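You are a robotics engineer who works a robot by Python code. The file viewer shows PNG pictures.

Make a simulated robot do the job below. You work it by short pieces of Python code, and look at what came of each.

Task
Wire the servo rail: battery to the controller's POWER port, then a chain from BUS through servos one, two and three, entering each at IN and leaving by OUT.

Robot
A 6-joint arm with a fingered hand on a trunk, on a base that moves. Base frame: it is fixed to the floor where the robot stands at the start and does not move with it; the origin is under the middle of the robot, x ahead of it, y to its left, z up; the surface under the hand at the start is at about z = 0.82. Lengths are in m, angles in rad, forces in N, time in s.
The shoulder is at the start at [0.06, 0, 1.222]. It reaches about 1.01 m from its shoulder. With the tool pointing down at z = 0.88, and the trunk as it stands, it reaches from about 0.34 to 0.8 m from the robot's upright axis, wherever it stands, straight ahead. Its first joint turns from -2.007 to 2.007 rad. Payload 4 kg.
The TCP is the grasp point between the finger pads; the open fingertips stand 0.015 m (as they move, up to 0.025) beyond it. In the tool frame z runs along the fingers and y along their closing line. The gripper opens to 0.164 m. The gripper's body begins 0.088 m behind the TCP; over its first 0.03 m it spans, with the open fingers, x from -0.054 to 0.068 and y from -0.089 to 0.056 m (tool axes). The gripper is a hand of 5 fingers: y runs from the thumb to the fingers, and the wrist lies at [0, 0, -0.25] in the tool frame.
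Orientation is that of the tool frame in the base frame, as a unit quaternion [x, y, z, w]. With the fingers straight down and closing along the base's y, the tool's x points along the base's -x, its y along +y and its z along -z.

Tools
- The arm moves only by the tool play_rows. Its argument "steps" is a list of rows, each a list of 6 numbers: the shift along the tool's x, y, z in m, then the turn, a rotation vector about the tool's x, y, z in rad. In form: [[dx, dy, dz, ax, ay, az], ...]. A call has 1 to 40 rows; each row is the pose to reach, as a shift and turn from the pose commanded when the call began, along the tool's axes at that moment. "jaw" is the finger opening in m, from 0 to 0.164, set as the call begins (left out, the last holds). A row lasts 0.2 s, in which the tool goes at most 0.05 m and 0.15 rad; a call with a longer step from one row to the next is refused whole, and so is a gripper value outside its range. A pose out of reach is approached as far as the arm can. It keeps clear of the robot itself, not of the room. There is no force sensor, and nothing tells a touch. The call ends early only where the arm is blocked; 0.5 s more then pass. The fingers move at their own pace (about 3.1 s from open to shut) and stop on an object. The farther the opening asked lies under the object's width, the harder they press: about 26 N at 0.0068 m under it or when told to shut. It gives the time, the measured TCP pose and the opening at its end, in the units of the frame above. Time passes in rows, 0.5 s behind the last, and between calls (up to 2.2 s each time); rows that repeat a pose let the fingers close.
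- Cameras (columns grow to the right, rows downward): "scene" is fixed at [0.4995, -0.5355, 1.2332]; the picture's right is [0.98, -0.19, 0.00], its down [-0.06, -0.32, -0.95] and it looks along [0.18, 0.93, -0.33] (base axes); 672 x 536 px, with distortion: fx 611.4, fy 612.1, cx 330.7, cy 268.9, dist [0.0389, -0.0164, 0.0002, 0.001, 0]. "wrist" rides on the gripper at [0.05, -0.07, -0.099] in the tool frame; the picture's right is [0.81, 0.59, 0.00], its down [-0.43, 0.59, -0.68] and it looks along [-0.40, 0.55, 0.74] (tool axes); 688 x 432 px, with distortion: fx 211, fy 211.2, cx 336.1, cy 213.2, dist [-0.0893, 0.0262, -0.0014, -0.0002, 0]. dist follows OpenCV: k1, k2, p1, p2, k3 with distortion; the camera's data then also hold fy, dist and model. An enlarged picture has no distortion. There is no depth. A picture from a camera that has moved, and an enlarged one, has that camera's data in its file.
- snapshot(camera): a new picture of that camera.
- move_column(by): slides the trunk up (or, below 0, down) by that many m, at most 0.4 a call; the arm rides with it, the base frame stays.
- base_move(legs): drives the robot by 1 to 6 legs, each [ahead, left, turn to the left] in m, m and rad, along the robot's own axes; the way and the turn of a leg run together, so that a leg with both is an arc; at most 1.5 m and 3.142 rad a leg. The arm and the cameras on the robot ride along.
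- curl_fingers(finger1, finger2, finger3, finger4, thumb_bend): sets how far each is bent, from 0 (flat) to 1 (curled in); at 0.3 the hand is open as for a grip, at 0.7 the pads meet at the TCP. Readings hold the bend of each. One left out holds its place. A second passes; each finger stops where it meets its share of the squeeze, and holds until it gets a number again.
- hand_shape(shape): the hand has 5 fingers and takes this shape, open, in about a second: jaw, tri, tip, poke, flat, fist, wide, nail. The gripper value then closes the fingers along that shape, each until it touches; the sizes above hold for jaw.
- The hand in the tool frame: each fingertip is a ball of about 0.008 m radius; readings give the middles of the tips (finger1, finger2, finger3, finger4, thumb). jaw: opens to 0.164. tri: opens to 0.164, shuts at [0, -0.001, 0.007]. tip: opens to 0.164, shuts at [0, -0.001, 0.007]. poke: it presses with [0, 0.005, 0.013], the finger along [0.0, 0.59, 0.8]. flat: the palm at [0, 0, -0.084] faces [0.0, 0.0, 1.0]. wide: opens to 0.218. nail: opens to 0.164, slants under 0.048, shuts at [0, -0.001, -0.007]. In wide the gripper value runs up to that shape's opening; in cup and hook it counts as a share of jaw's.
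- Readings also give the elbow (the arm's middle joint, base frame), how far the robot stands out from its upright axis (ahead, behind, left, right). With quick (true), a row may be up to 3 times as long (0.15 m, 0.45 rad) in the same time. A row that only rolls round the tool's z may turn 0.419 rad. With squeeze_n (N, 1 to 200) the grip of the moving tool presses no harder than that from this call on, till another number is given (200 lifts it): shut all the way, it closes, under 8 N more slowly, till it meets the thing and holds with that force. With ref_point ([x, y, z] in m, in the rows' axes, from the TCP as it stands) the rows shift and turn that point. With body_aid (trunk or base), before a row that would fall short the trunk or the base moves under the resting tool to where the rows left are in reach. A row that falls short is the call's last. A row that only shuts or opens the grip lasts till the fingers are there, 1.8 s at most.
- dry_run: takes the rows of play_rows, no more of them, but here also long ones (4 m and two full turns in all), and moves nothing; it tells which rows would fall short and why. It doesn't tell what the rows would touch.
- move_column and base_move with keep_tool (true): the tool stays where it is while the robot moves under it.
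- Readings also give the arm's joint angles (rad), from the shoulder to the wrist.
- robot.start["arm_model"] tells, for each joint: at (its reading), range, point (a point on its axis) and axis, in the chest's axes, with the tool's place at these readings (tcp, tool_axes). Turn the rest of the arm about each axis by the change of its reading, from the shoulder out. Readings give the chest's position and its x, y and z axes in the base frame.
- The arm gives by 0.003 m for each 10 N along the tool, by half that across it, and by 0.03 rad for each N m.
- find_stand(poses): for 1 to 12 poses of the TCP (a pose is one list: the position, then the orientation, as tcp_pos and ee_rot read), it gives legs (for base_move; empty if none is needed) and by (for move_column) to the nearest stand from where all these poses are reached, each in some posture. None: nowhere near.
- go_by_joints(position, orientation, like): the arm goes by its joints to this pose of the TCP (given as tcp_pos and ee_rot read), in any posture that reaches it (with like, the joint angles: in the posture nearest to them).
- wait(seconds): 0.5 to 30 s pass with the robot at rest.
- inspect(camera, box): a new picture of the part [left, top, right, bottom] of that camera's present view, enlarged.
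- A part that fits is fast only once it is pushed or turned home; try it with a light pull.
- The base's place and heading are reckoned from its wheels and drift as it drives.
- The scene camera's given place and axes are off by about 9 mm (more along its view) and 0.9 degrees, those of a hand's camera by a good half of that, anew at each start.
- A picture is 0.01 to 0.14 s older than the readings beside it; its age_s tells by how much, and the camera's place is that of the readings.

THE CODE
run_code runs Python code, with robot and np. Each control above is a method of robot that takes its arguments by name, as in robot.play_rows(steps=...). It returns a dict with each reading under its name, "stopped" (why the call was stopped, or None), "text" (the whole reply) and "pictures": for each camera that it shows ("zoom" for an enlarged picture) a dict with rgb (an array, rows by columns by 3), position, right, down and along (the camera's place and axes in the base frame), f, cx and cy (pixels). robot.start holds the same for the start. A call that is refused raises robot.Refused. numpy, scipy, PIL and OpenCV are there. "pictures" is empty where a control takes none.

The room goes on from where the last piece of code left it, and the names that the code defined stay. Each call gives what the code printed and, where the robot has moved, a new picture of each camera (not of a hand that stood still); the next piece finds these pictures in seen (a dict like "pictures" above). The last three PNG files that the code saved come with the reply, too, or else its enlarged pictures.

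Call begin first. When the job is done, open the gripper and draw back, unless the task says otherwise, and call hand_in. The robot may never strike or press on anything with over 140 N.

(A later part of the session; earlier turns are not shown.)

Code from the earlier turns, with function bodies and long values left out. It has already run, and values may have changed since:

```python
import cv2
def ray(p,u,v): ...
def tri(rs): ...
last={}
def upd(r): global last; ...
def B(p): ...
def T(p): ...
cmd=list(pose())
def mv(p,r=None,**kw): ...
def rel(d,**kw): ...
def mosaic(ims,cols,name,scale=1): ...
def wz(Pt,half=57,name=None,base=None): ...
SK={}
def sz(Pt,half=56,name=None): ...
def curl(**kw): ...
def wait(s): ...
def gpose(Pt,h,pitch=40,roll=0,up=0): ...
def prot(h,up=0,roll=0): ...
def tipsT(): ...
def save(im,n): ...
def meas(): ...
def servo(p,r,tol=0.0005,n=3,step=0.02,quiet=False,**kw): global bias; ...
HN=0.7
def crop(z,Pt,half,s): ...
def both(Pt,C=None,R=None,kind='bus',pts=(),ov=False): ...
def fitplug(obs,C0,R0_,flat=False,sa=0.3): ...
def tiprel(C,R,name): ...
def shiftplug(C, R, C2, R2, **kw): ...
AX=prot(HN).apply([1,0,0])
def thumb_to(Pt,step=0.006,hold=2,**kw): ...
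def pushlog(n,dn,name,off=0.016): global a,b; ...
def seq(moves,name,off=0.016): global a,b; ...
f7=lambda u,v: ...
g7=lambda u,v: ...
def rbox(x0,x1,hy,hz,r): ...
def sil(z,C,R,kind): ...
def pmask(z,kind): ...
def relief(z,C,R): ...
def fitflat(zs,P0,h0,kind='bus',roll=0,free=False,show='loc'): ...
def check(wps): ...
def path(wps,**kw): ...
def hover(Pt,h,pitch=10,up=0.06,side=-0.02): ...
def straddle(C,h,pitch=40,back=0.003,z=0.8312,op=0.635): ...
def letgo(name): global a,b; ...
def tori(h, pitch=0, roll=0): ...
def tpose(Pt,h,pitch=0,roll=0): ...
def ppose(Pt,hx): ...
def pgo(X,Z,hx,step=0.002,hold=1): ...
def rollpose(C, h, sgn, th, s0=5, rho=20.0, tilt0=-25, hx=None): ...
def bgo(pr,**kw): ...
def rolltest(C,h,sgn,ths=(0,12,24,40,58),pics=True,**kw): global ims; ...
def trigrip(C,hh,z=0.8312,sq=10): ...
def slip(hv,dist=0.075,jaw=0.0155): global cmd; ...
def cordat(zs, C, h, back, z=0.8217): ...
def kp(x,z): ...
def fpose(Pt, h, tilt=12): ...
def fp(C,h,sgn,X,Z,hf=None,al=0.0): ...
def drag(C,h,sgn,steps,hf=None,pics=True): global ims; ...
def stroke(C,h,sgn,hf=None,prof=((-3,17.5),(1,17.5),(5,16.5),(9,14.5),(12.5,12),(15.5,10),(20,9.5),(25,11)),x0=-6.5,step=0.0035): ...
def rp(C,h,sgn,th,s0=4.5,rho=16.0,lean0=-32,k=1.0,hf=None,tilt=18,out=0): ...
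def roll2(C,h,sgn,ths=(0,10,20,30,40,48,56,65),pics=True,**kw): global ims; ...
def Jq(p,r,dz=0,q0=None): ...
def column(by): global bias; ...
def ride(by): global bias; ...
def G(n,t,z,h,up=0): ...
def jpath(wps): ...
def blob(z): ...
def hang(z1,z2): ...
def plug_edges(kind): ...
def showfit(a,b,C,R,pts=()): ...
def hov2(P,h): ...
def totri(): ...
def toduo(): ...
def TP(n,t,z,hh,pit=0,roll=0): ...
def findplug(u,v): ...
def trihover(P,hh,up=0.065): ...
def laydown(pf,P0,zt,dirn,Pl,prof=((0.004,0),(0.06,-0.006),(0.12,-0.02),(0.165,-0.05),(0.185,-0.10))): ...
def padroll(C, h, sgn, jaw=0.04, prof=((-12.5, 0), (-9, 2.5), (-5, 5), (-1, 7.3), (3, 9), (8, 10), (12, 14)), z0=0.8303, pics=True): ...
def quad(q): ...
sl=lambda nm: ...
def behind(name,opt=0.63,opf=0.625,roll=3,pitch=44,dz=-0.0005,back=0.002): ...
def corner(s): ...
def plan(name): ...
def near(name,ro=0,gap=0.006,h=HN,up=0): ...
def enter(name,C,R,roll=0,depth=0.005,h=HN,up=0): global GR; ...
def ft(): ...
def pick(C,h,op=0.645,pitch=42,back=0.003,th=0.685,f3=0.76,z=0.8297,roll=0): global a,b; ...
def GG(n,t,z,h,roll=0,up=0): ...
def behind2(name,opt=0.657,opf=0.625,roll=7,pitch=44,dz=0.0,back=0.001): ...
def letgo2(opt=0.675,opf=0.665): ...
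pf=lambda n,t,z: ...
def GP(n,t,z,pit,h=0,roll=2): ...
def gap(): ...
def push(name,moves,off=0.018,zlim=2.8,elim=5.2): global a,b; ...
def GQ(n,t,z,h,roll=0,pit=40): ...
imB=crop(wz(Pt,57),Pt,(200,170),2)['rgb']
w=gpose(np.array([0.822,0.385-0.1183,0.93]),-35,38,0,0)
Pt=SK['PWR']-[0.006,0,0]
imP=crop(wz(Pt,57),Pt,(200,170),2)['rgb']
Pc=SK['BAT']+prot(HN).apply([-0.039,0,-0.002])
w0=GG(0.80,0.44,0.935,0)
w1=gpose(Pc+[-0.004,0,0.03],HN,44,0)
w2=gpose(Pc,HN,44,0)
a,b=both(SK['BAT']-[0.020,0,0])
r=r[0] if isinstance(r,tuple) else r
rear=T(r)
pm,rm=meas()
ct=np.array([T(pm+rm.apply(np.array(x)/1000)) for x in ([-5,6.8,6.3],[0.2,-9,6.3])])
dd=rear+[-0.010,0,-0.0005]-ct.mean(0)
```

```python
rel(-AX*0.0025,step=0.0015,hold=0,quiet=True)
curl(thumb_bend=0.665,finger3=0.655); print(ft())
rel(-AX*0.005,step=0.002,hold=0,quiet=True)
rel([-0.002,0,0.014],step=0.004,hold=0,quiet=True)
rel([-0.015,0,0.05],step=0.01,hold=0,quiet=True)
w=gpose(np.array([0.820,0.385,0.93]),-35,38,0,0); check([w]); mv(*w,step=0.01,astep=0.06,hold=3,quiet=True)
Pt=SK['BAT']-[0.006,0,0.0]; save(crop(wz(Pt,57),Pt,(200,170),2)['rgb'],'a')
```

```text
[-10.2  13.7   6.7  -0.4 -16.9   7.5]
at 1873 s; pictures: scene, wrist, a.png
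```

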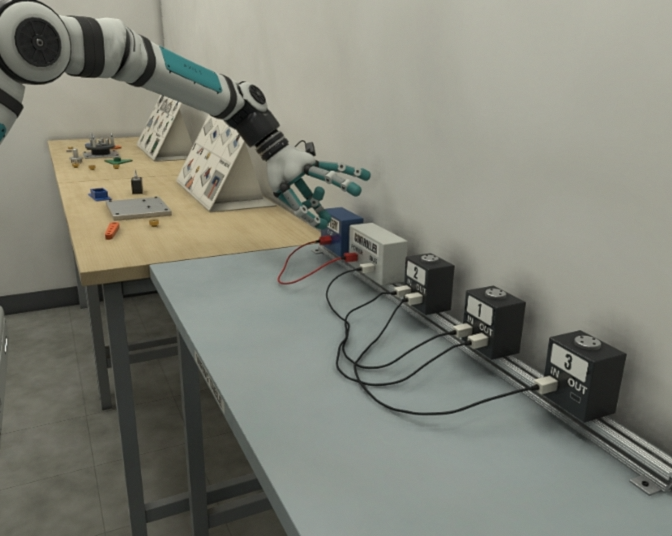

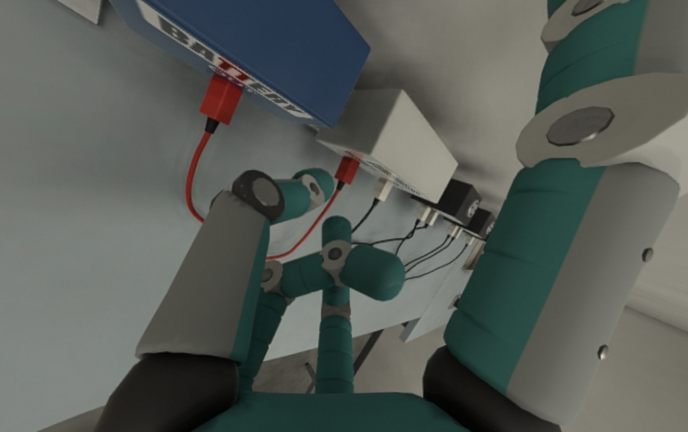

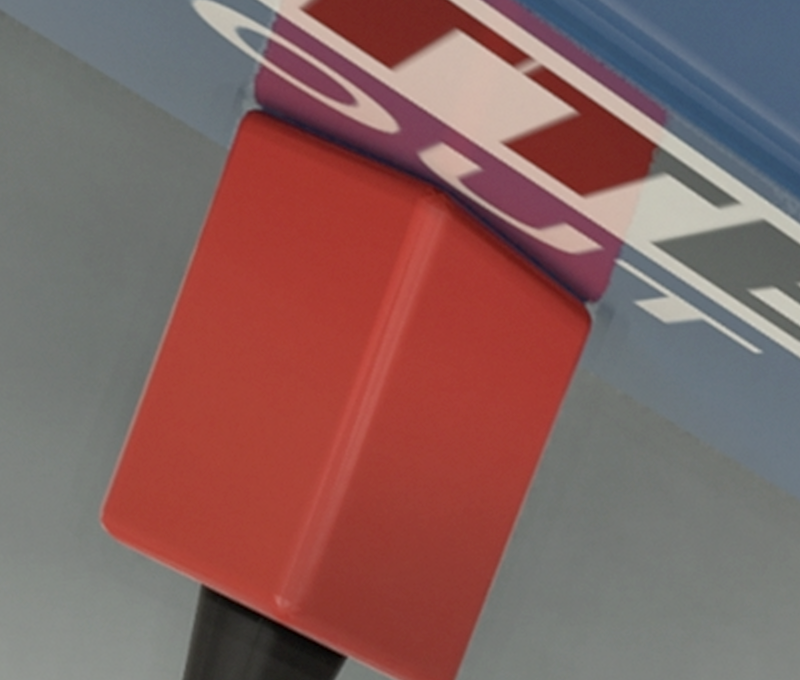

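```python
ims=[]
for nm in ['PWR','BUS','2I','2O','1I','1O','3I']:
    w=gpose(np.array([SK[nm][0]-0.042,SK[nm][1]-0.067,0.935]),-35,38,0,0)
    try: q=check([w])
    except Exception as e: print(nm,e); continue
    mv(*w,step=0.02,astep=0.06,hold=3,quiet=True)
    Pt=SK[nm]-[0.003,0,0.0]; im=crop(wz(Pt,57),Pt,(120,100),2)['rgb'].copy(); im=cv2.resize(im,(400,334)); cv2.putText(im,nm,(8,28),0,1,(255,255,0),2); ims.append(im)
mosaic(ims,4,'m',0.95)
```

```text
at 1885 s; pictures: scene, wrist, m.png
```

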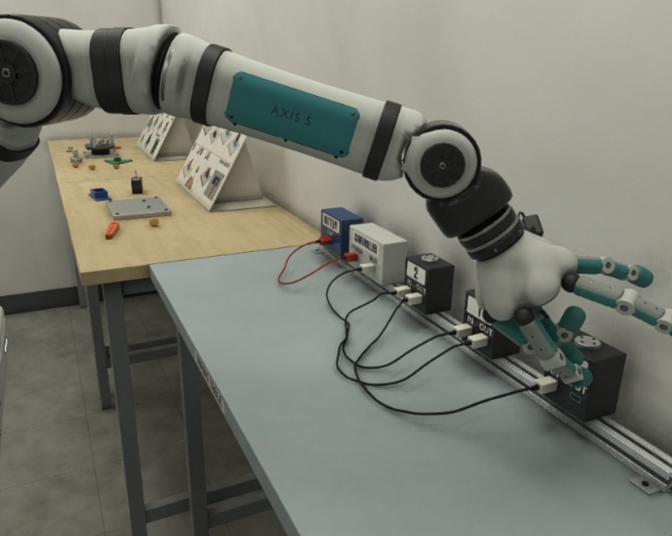

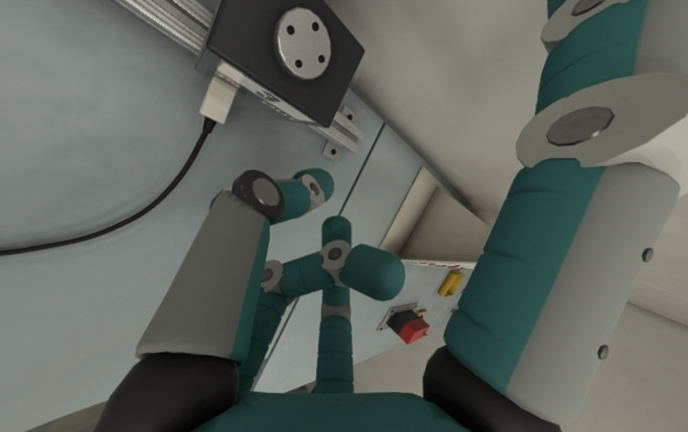

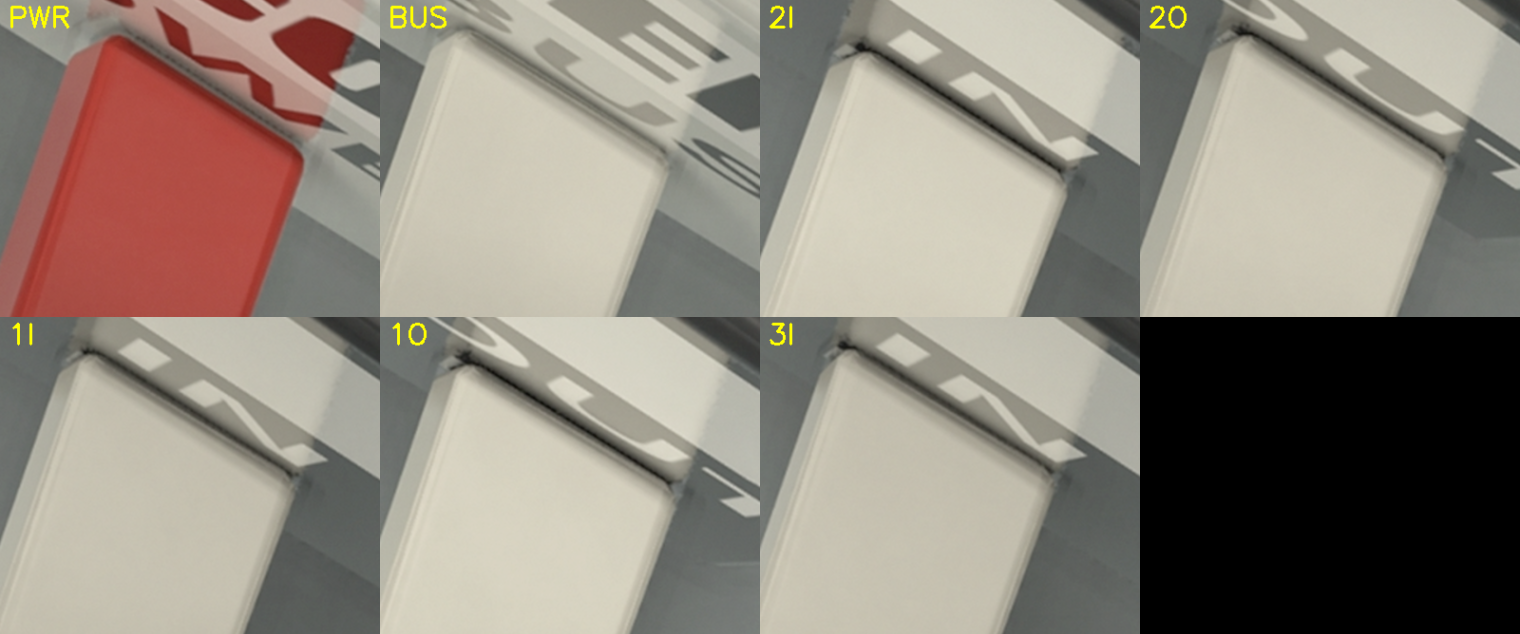

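```python
Pc=SK['PWR']+prot(HN).apply([-0.036,0,-0.003])
wa=GG(0.78,-0.15,0.95,0); w0=GG(0.79,0.33,0.945,0); w1=gpose(Pc+[-0.004,0,0.03],HN,44,0); w2=gpose(Pc,HN,44,0); jpath([wa,w0,w1,w2]); check([wa,w0,w1,w2])
print(np.round([T(w2[0]+w2[1].apply(x)) for x in last['fingertips']],3))
path([wa,w0],step=0.02,astep=0.08,hold=1,quiet=True)
servo(*w1,step=0.012,n=2); servo(*w2,step=0.004,n=3); print(ft(),last['joint angles'])
a,b=both(SK['PWR']-[0.020,0,0])
```

```text
[ 0.7785 -0.15    0.9583] [0.65 0.41 1.57 0.76 0.65 0.11] 0.0 minJ5 0.55
[0.7885 0.33   0.9533] [-0.3   0.19  1.88 -0.58  0.38  2.02] 0.0 minJ5 0.29
[0.8216 0.3329 0.9052] [-0.28  0.33  1.82 -0.67  0.3   2.1 ] 0.0 minJ5 0.3
[0.8256 0.3329 0.8752] [-0.28  0.38  1.83 -0.82  0.25  2.25] 0.0 minJ5 0.25
[[0.886 0.402 0.947]
 [0.888 0.264 0.948]
 [0.827 0.316 0.866]
 [0.808 0.333 0.923]
 [0.827 0.348 0.867]]
  pinch at [0.8229 0.333  0.897 ] err mm [-0.1  0.1  0.2] deg [-0.14  0.04  0.37] its 2 bias [-0.5 -1.5  0.8]
  pinch at [0.8274 0.3336 0.8668] err mm [ 0.3  0.6 -0. ] deg [ 0.29 -0.05 -0.08] its 3 bias [-0.1 -1.1  0.9]
[-10.1  14.7   7.5   0.2 -15.7   7.5] [-0.271, 0.375, 0.0, 1.841, -0.808, 0.244, 2.243]
at 1899 s; pictures: scene, wrist, a.png, b.png
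```

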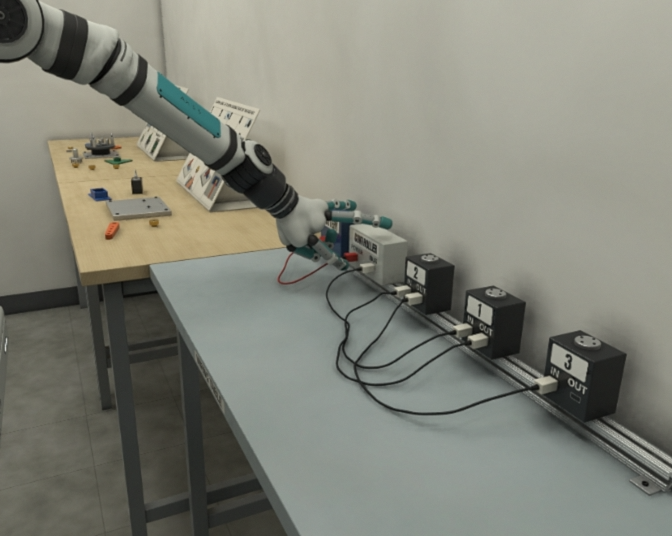

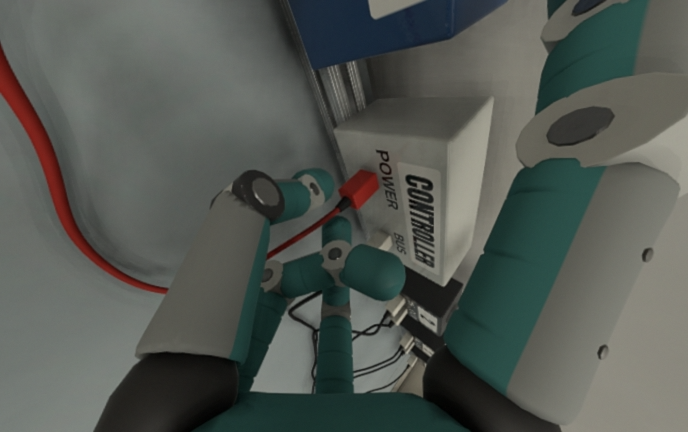

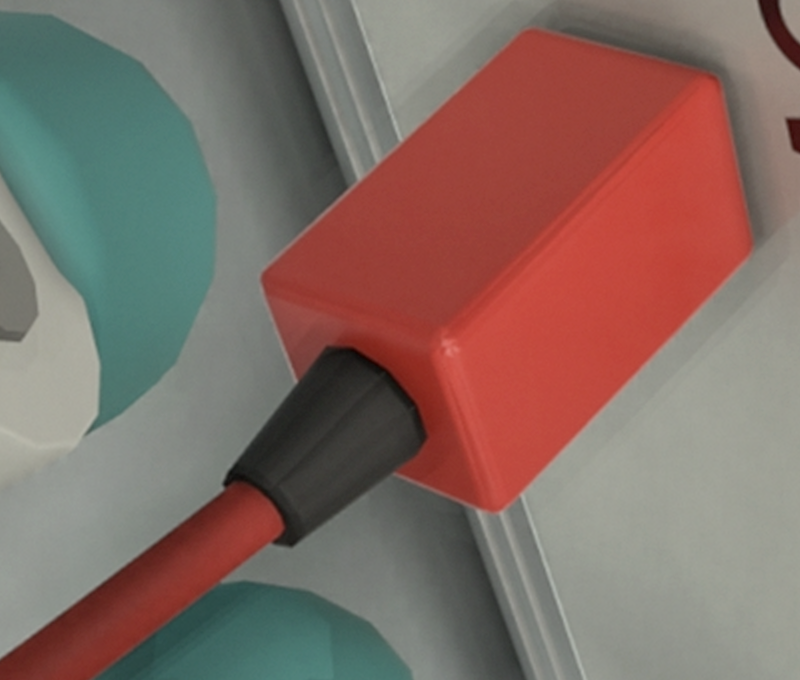

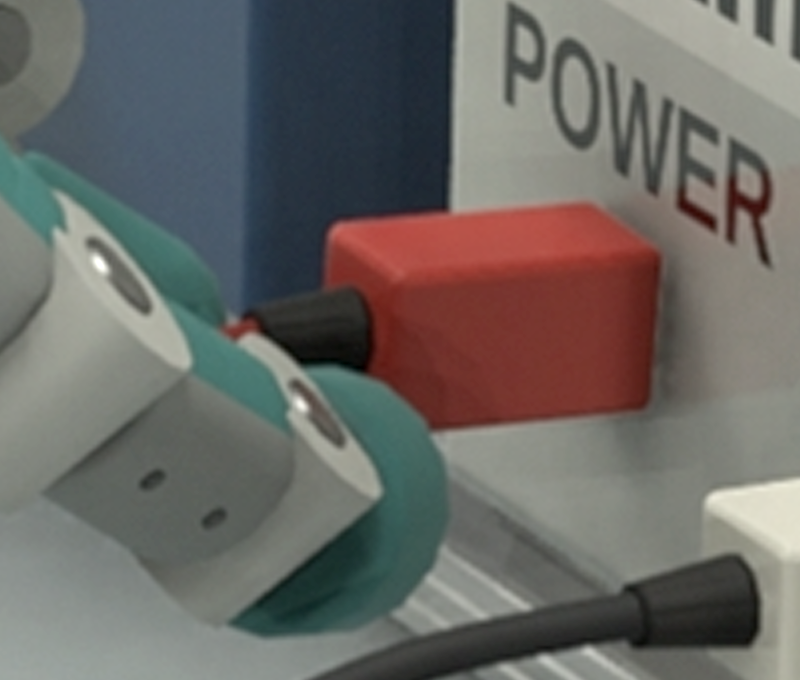

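```python
r=tri([ray(a,380,398),ray(b,361,329)]); r=r[0] if isinstance(r,tuple) else r; rear=T(r); print(rear,SK['PWR'])
pm,rm=meas(); ct=np.array([T(pm+rm.apply(np.array(x)/1000)) for x in ([-5,6.8,6.3],[0.2,-9,6.3])]); print(ct)
dd=rear+[-0.010,0,-0.0003]-ct.mean(0); print(dd)
assert np.abs(dd).max()<0.006
servo(pm+B(dd),rm,step=0.002,n=3)
curl(thumb_bend=0.698,finger3=0.70); print(ft(),gap())
curl(thumb_bend=0.70,finger3=0.708); print(ft(),gap(),np.round(tipsT()[[2,4]].ravel(),4))
push('PWR',[(3,0,0),(2,0,-0.3),(1.5,0,-0.3),(1.0,0,0)],0.018,elim=4.2)
```

```text
[0.8395 0.3328 0.8715] [0.8631 0.3334 0.8698]
[[0.8285 0.3256 0.8687]
 [0.8283 0.3422 0.8688]]
[ 0.001  -0.0011  0.0025]
  pinch at [0.828  0.3323 0.8694] err mm [-0.4 -0.2  0.2] deg [ 0.    0.02 -0.02] its 3 bias [ 0.1 -1.2  0.6]
[-5.3  7.5  6.7  0.5 -9.9  7.5] 18.358649187780674
[-5.2  6.8  8.   0.1 -8.8  7.9] 16.476043214315748 [0.8286 0.3237 0.8703 0.8286 0.3401 0.8706]
[-1.9 -0.1  1.1] [ -5.9   5.8   8.1   0.  -10.1   8.1] 17.0 [0.8309 0.3248 0.87   0.8312 0.3418 0.8706]
[-3.2  1.   0.4] [ -5.7   6.2   6.6   0.  -10.1   8.1] 17.3 [0.8302 0.3261 0.8705 0.8312 0.3434 0.8698]
[-3.9 -0.1  0. ] [ -7.1   5.9   6.7   0.  -10.1   8.1] 17.6 [0.8303 0.3246 0.8693 0.8324 0.342  0.8696]
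[-5.   0.5  0.4] [ -6.7   4.6   7.1   0.  -10.1   8.1] 16.2 [0.8307 0.3263 0.8688 0.8326 0.3424 0.8694]
at 1908 s; pictures: scene, wrist, a.png, b.png, m.png
```

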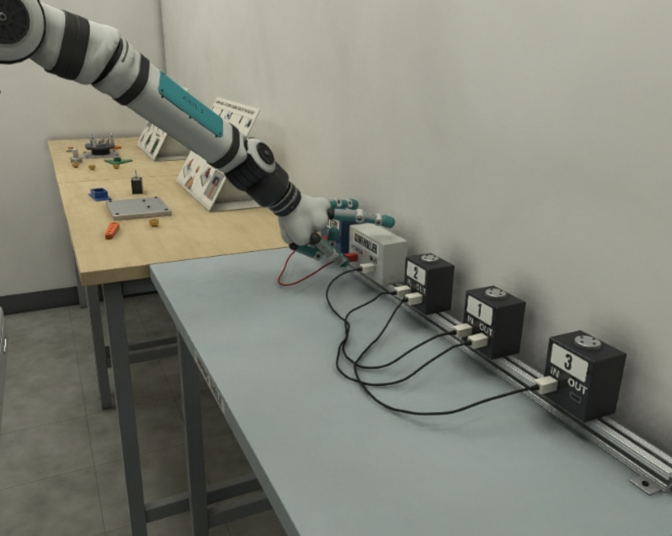

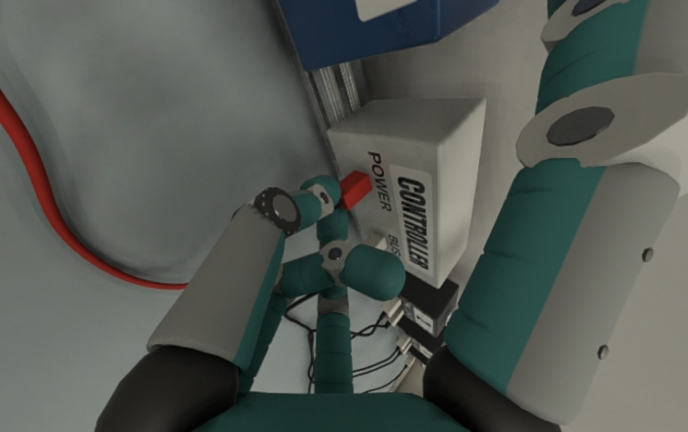

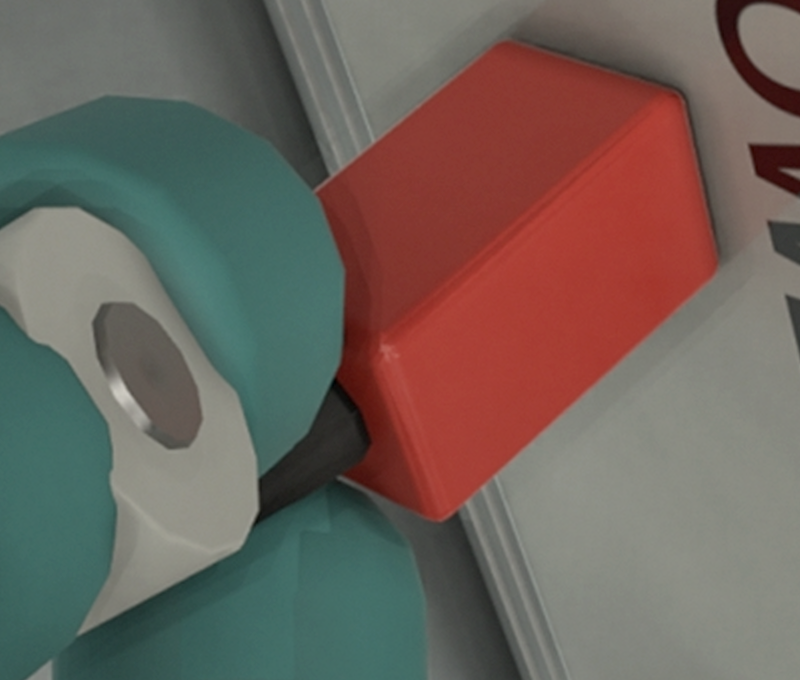

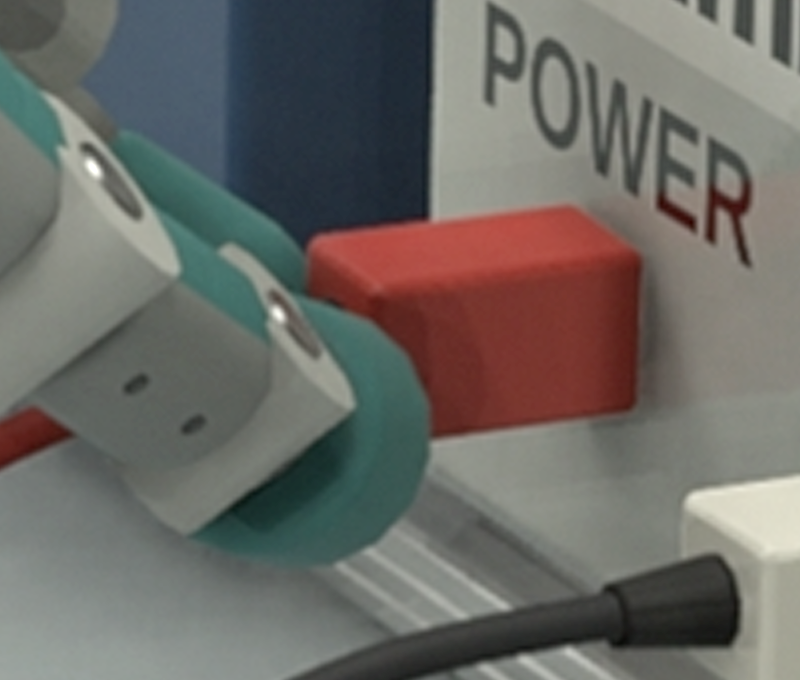

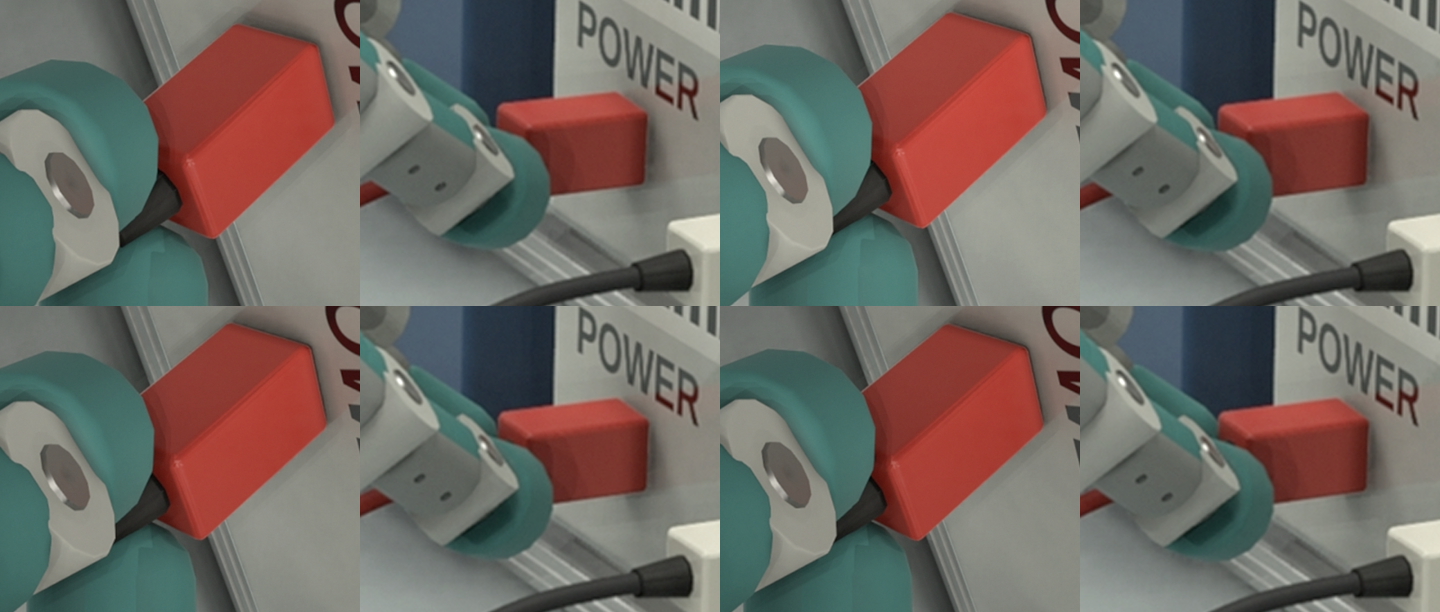

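```python
rel(-AX*0.0035,step=0.0015,hold=0,quiet=True)
curl(thumb_bend=0.665,finger3=0.655); print(ft())
rel(-AX*0.006,step=0.002,hold=0,quiet=True)
rel([-0.002,0,0.014],step=0.004,hold=0,quiet=True)
rel([-0.015,0,0.05],step=0.01,hold=0,quiet=True)
w=gpose(np.array([0.822,0.385-0.1183,0.93]),-35,38,0,0); check([w]); mv(*w,step=0.012,astep=0.06,hold=3,quiet=True)
Pt=SK['PWR']-[0.006,0,0]; save(crop(wz(Pt,57),Pt,(200,170),2)['rgb'],'a')
rel([-0.06,0,0.06],step=0.02,hold=0,quiet=True)
w=TP(0.68,0.25,1.04,0,15); jpath([w]); check([w]); mv(*w,step=0.02,astep=0.08,hold=0,quiet=True)
ride(0.15)
curl(finger3=0.4,thumb_bend=0.4,finger4=0.0); wait(2.5); upd(robot.hand_shape(shape='jaw'))
mv(cmd[0],hold=5,jaw=0.16,quiet=True); wait(10); print(last['gripper_width'],T(cmd[0]))
ims=[]
for nm in ['BAT','PWR','BUS','1I','1O','2I','2O','3I']:
    Pt=SK[nm]-[0.012,0,0]; z=sz(Pt); d=np.linalg.norm(B(Pt)-z['position']); s=d*3.0
    im=crop(z,Pt,(200*1.6/s,170*1.6/s),s/1.0)['rgb'].copy(); im=cv2.resize(im,(400,340)); cv2.putText(im,nm,(8,28),0,1,(255,255,0),2); ims.append(im)
mosaic(ims,4,'m',0.95)
save(upd(robot.inspect(camera='wrist',box=[200,0,560,226]))['pictures']['zoom']['rgb'] if False else sz(np.array([0.78,0.08,0.85]),190)['rgb'],'z')
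```

```text
[-10.5  14.9   6.3   0.1 -17.3   7.1]
[0.6782 0.2485 1.0468] [-0.12  0.05  1.66 -0.03  1.18  1.7 ] 0.0 minJ5 0.96
chest [0.0489, 0.2116, 1.1001] [0.6768 0.2469 1.198 ]
0.1603 [0.6768 0.2469 1.198 ]
at 1938 s; pictures: scene, wrist, a.png, m.png, z.png
```

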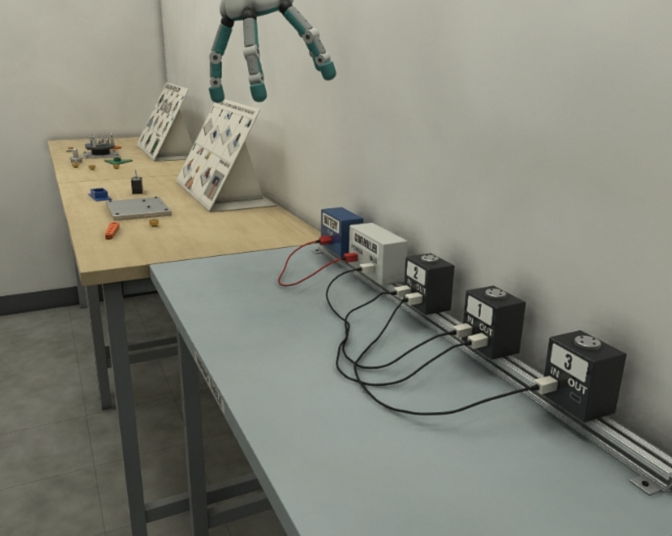

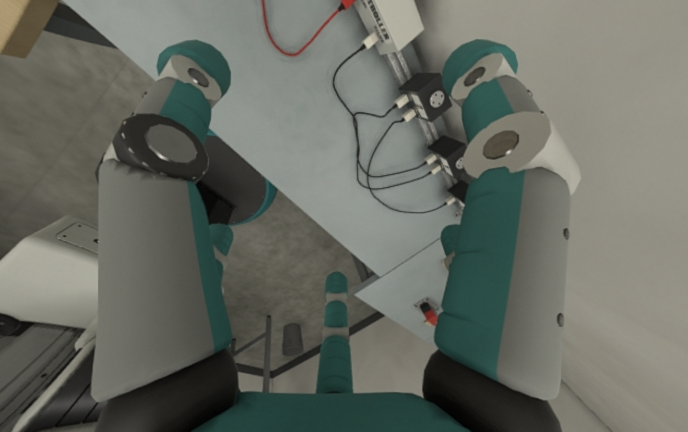

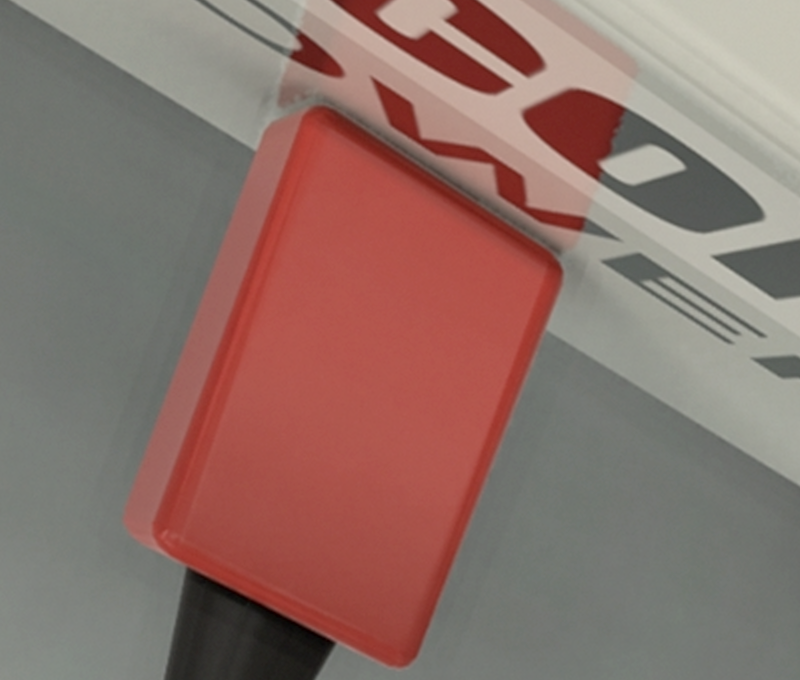

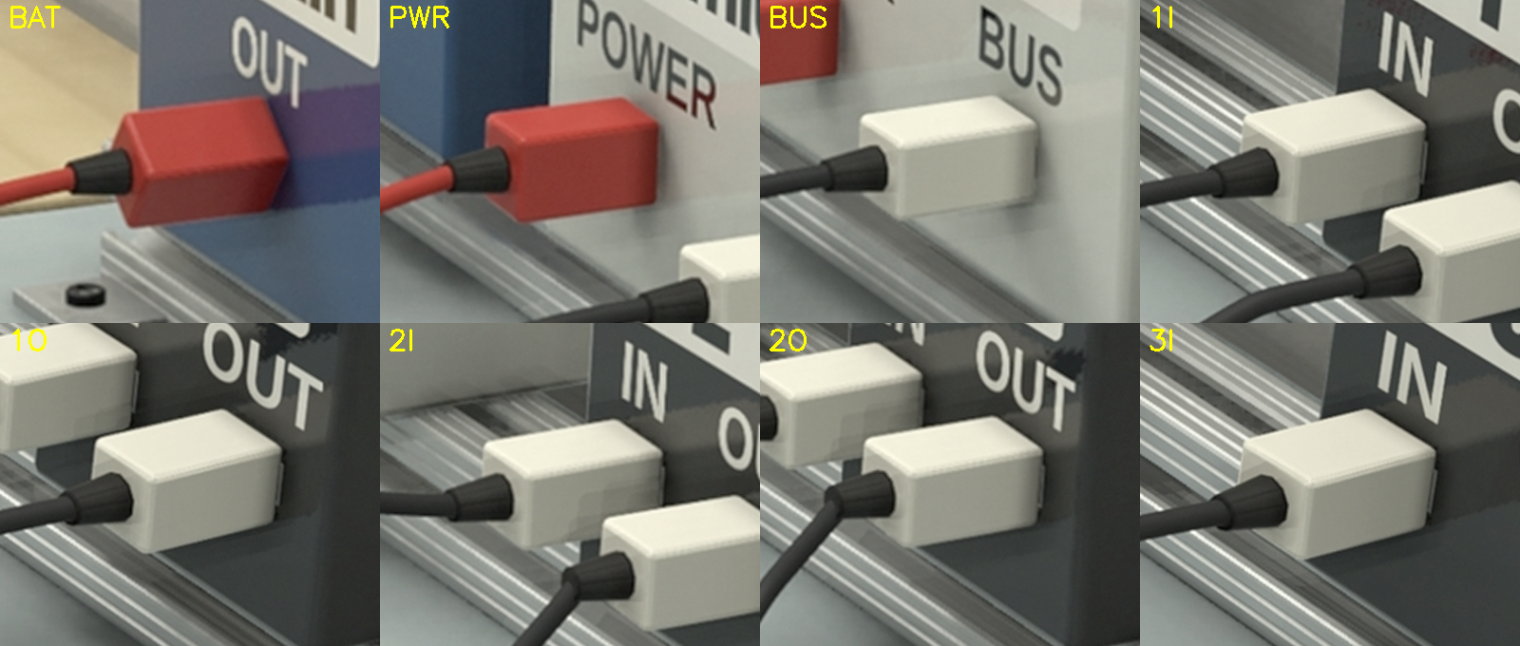

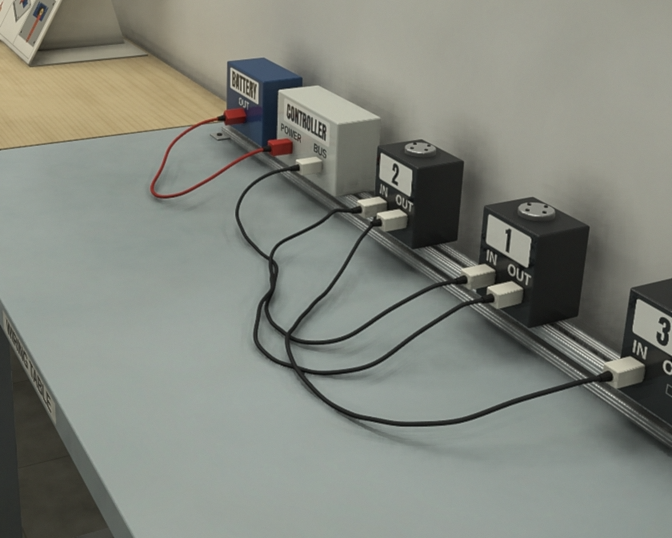

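Request:
hand_in()

```text
Handed in.
```

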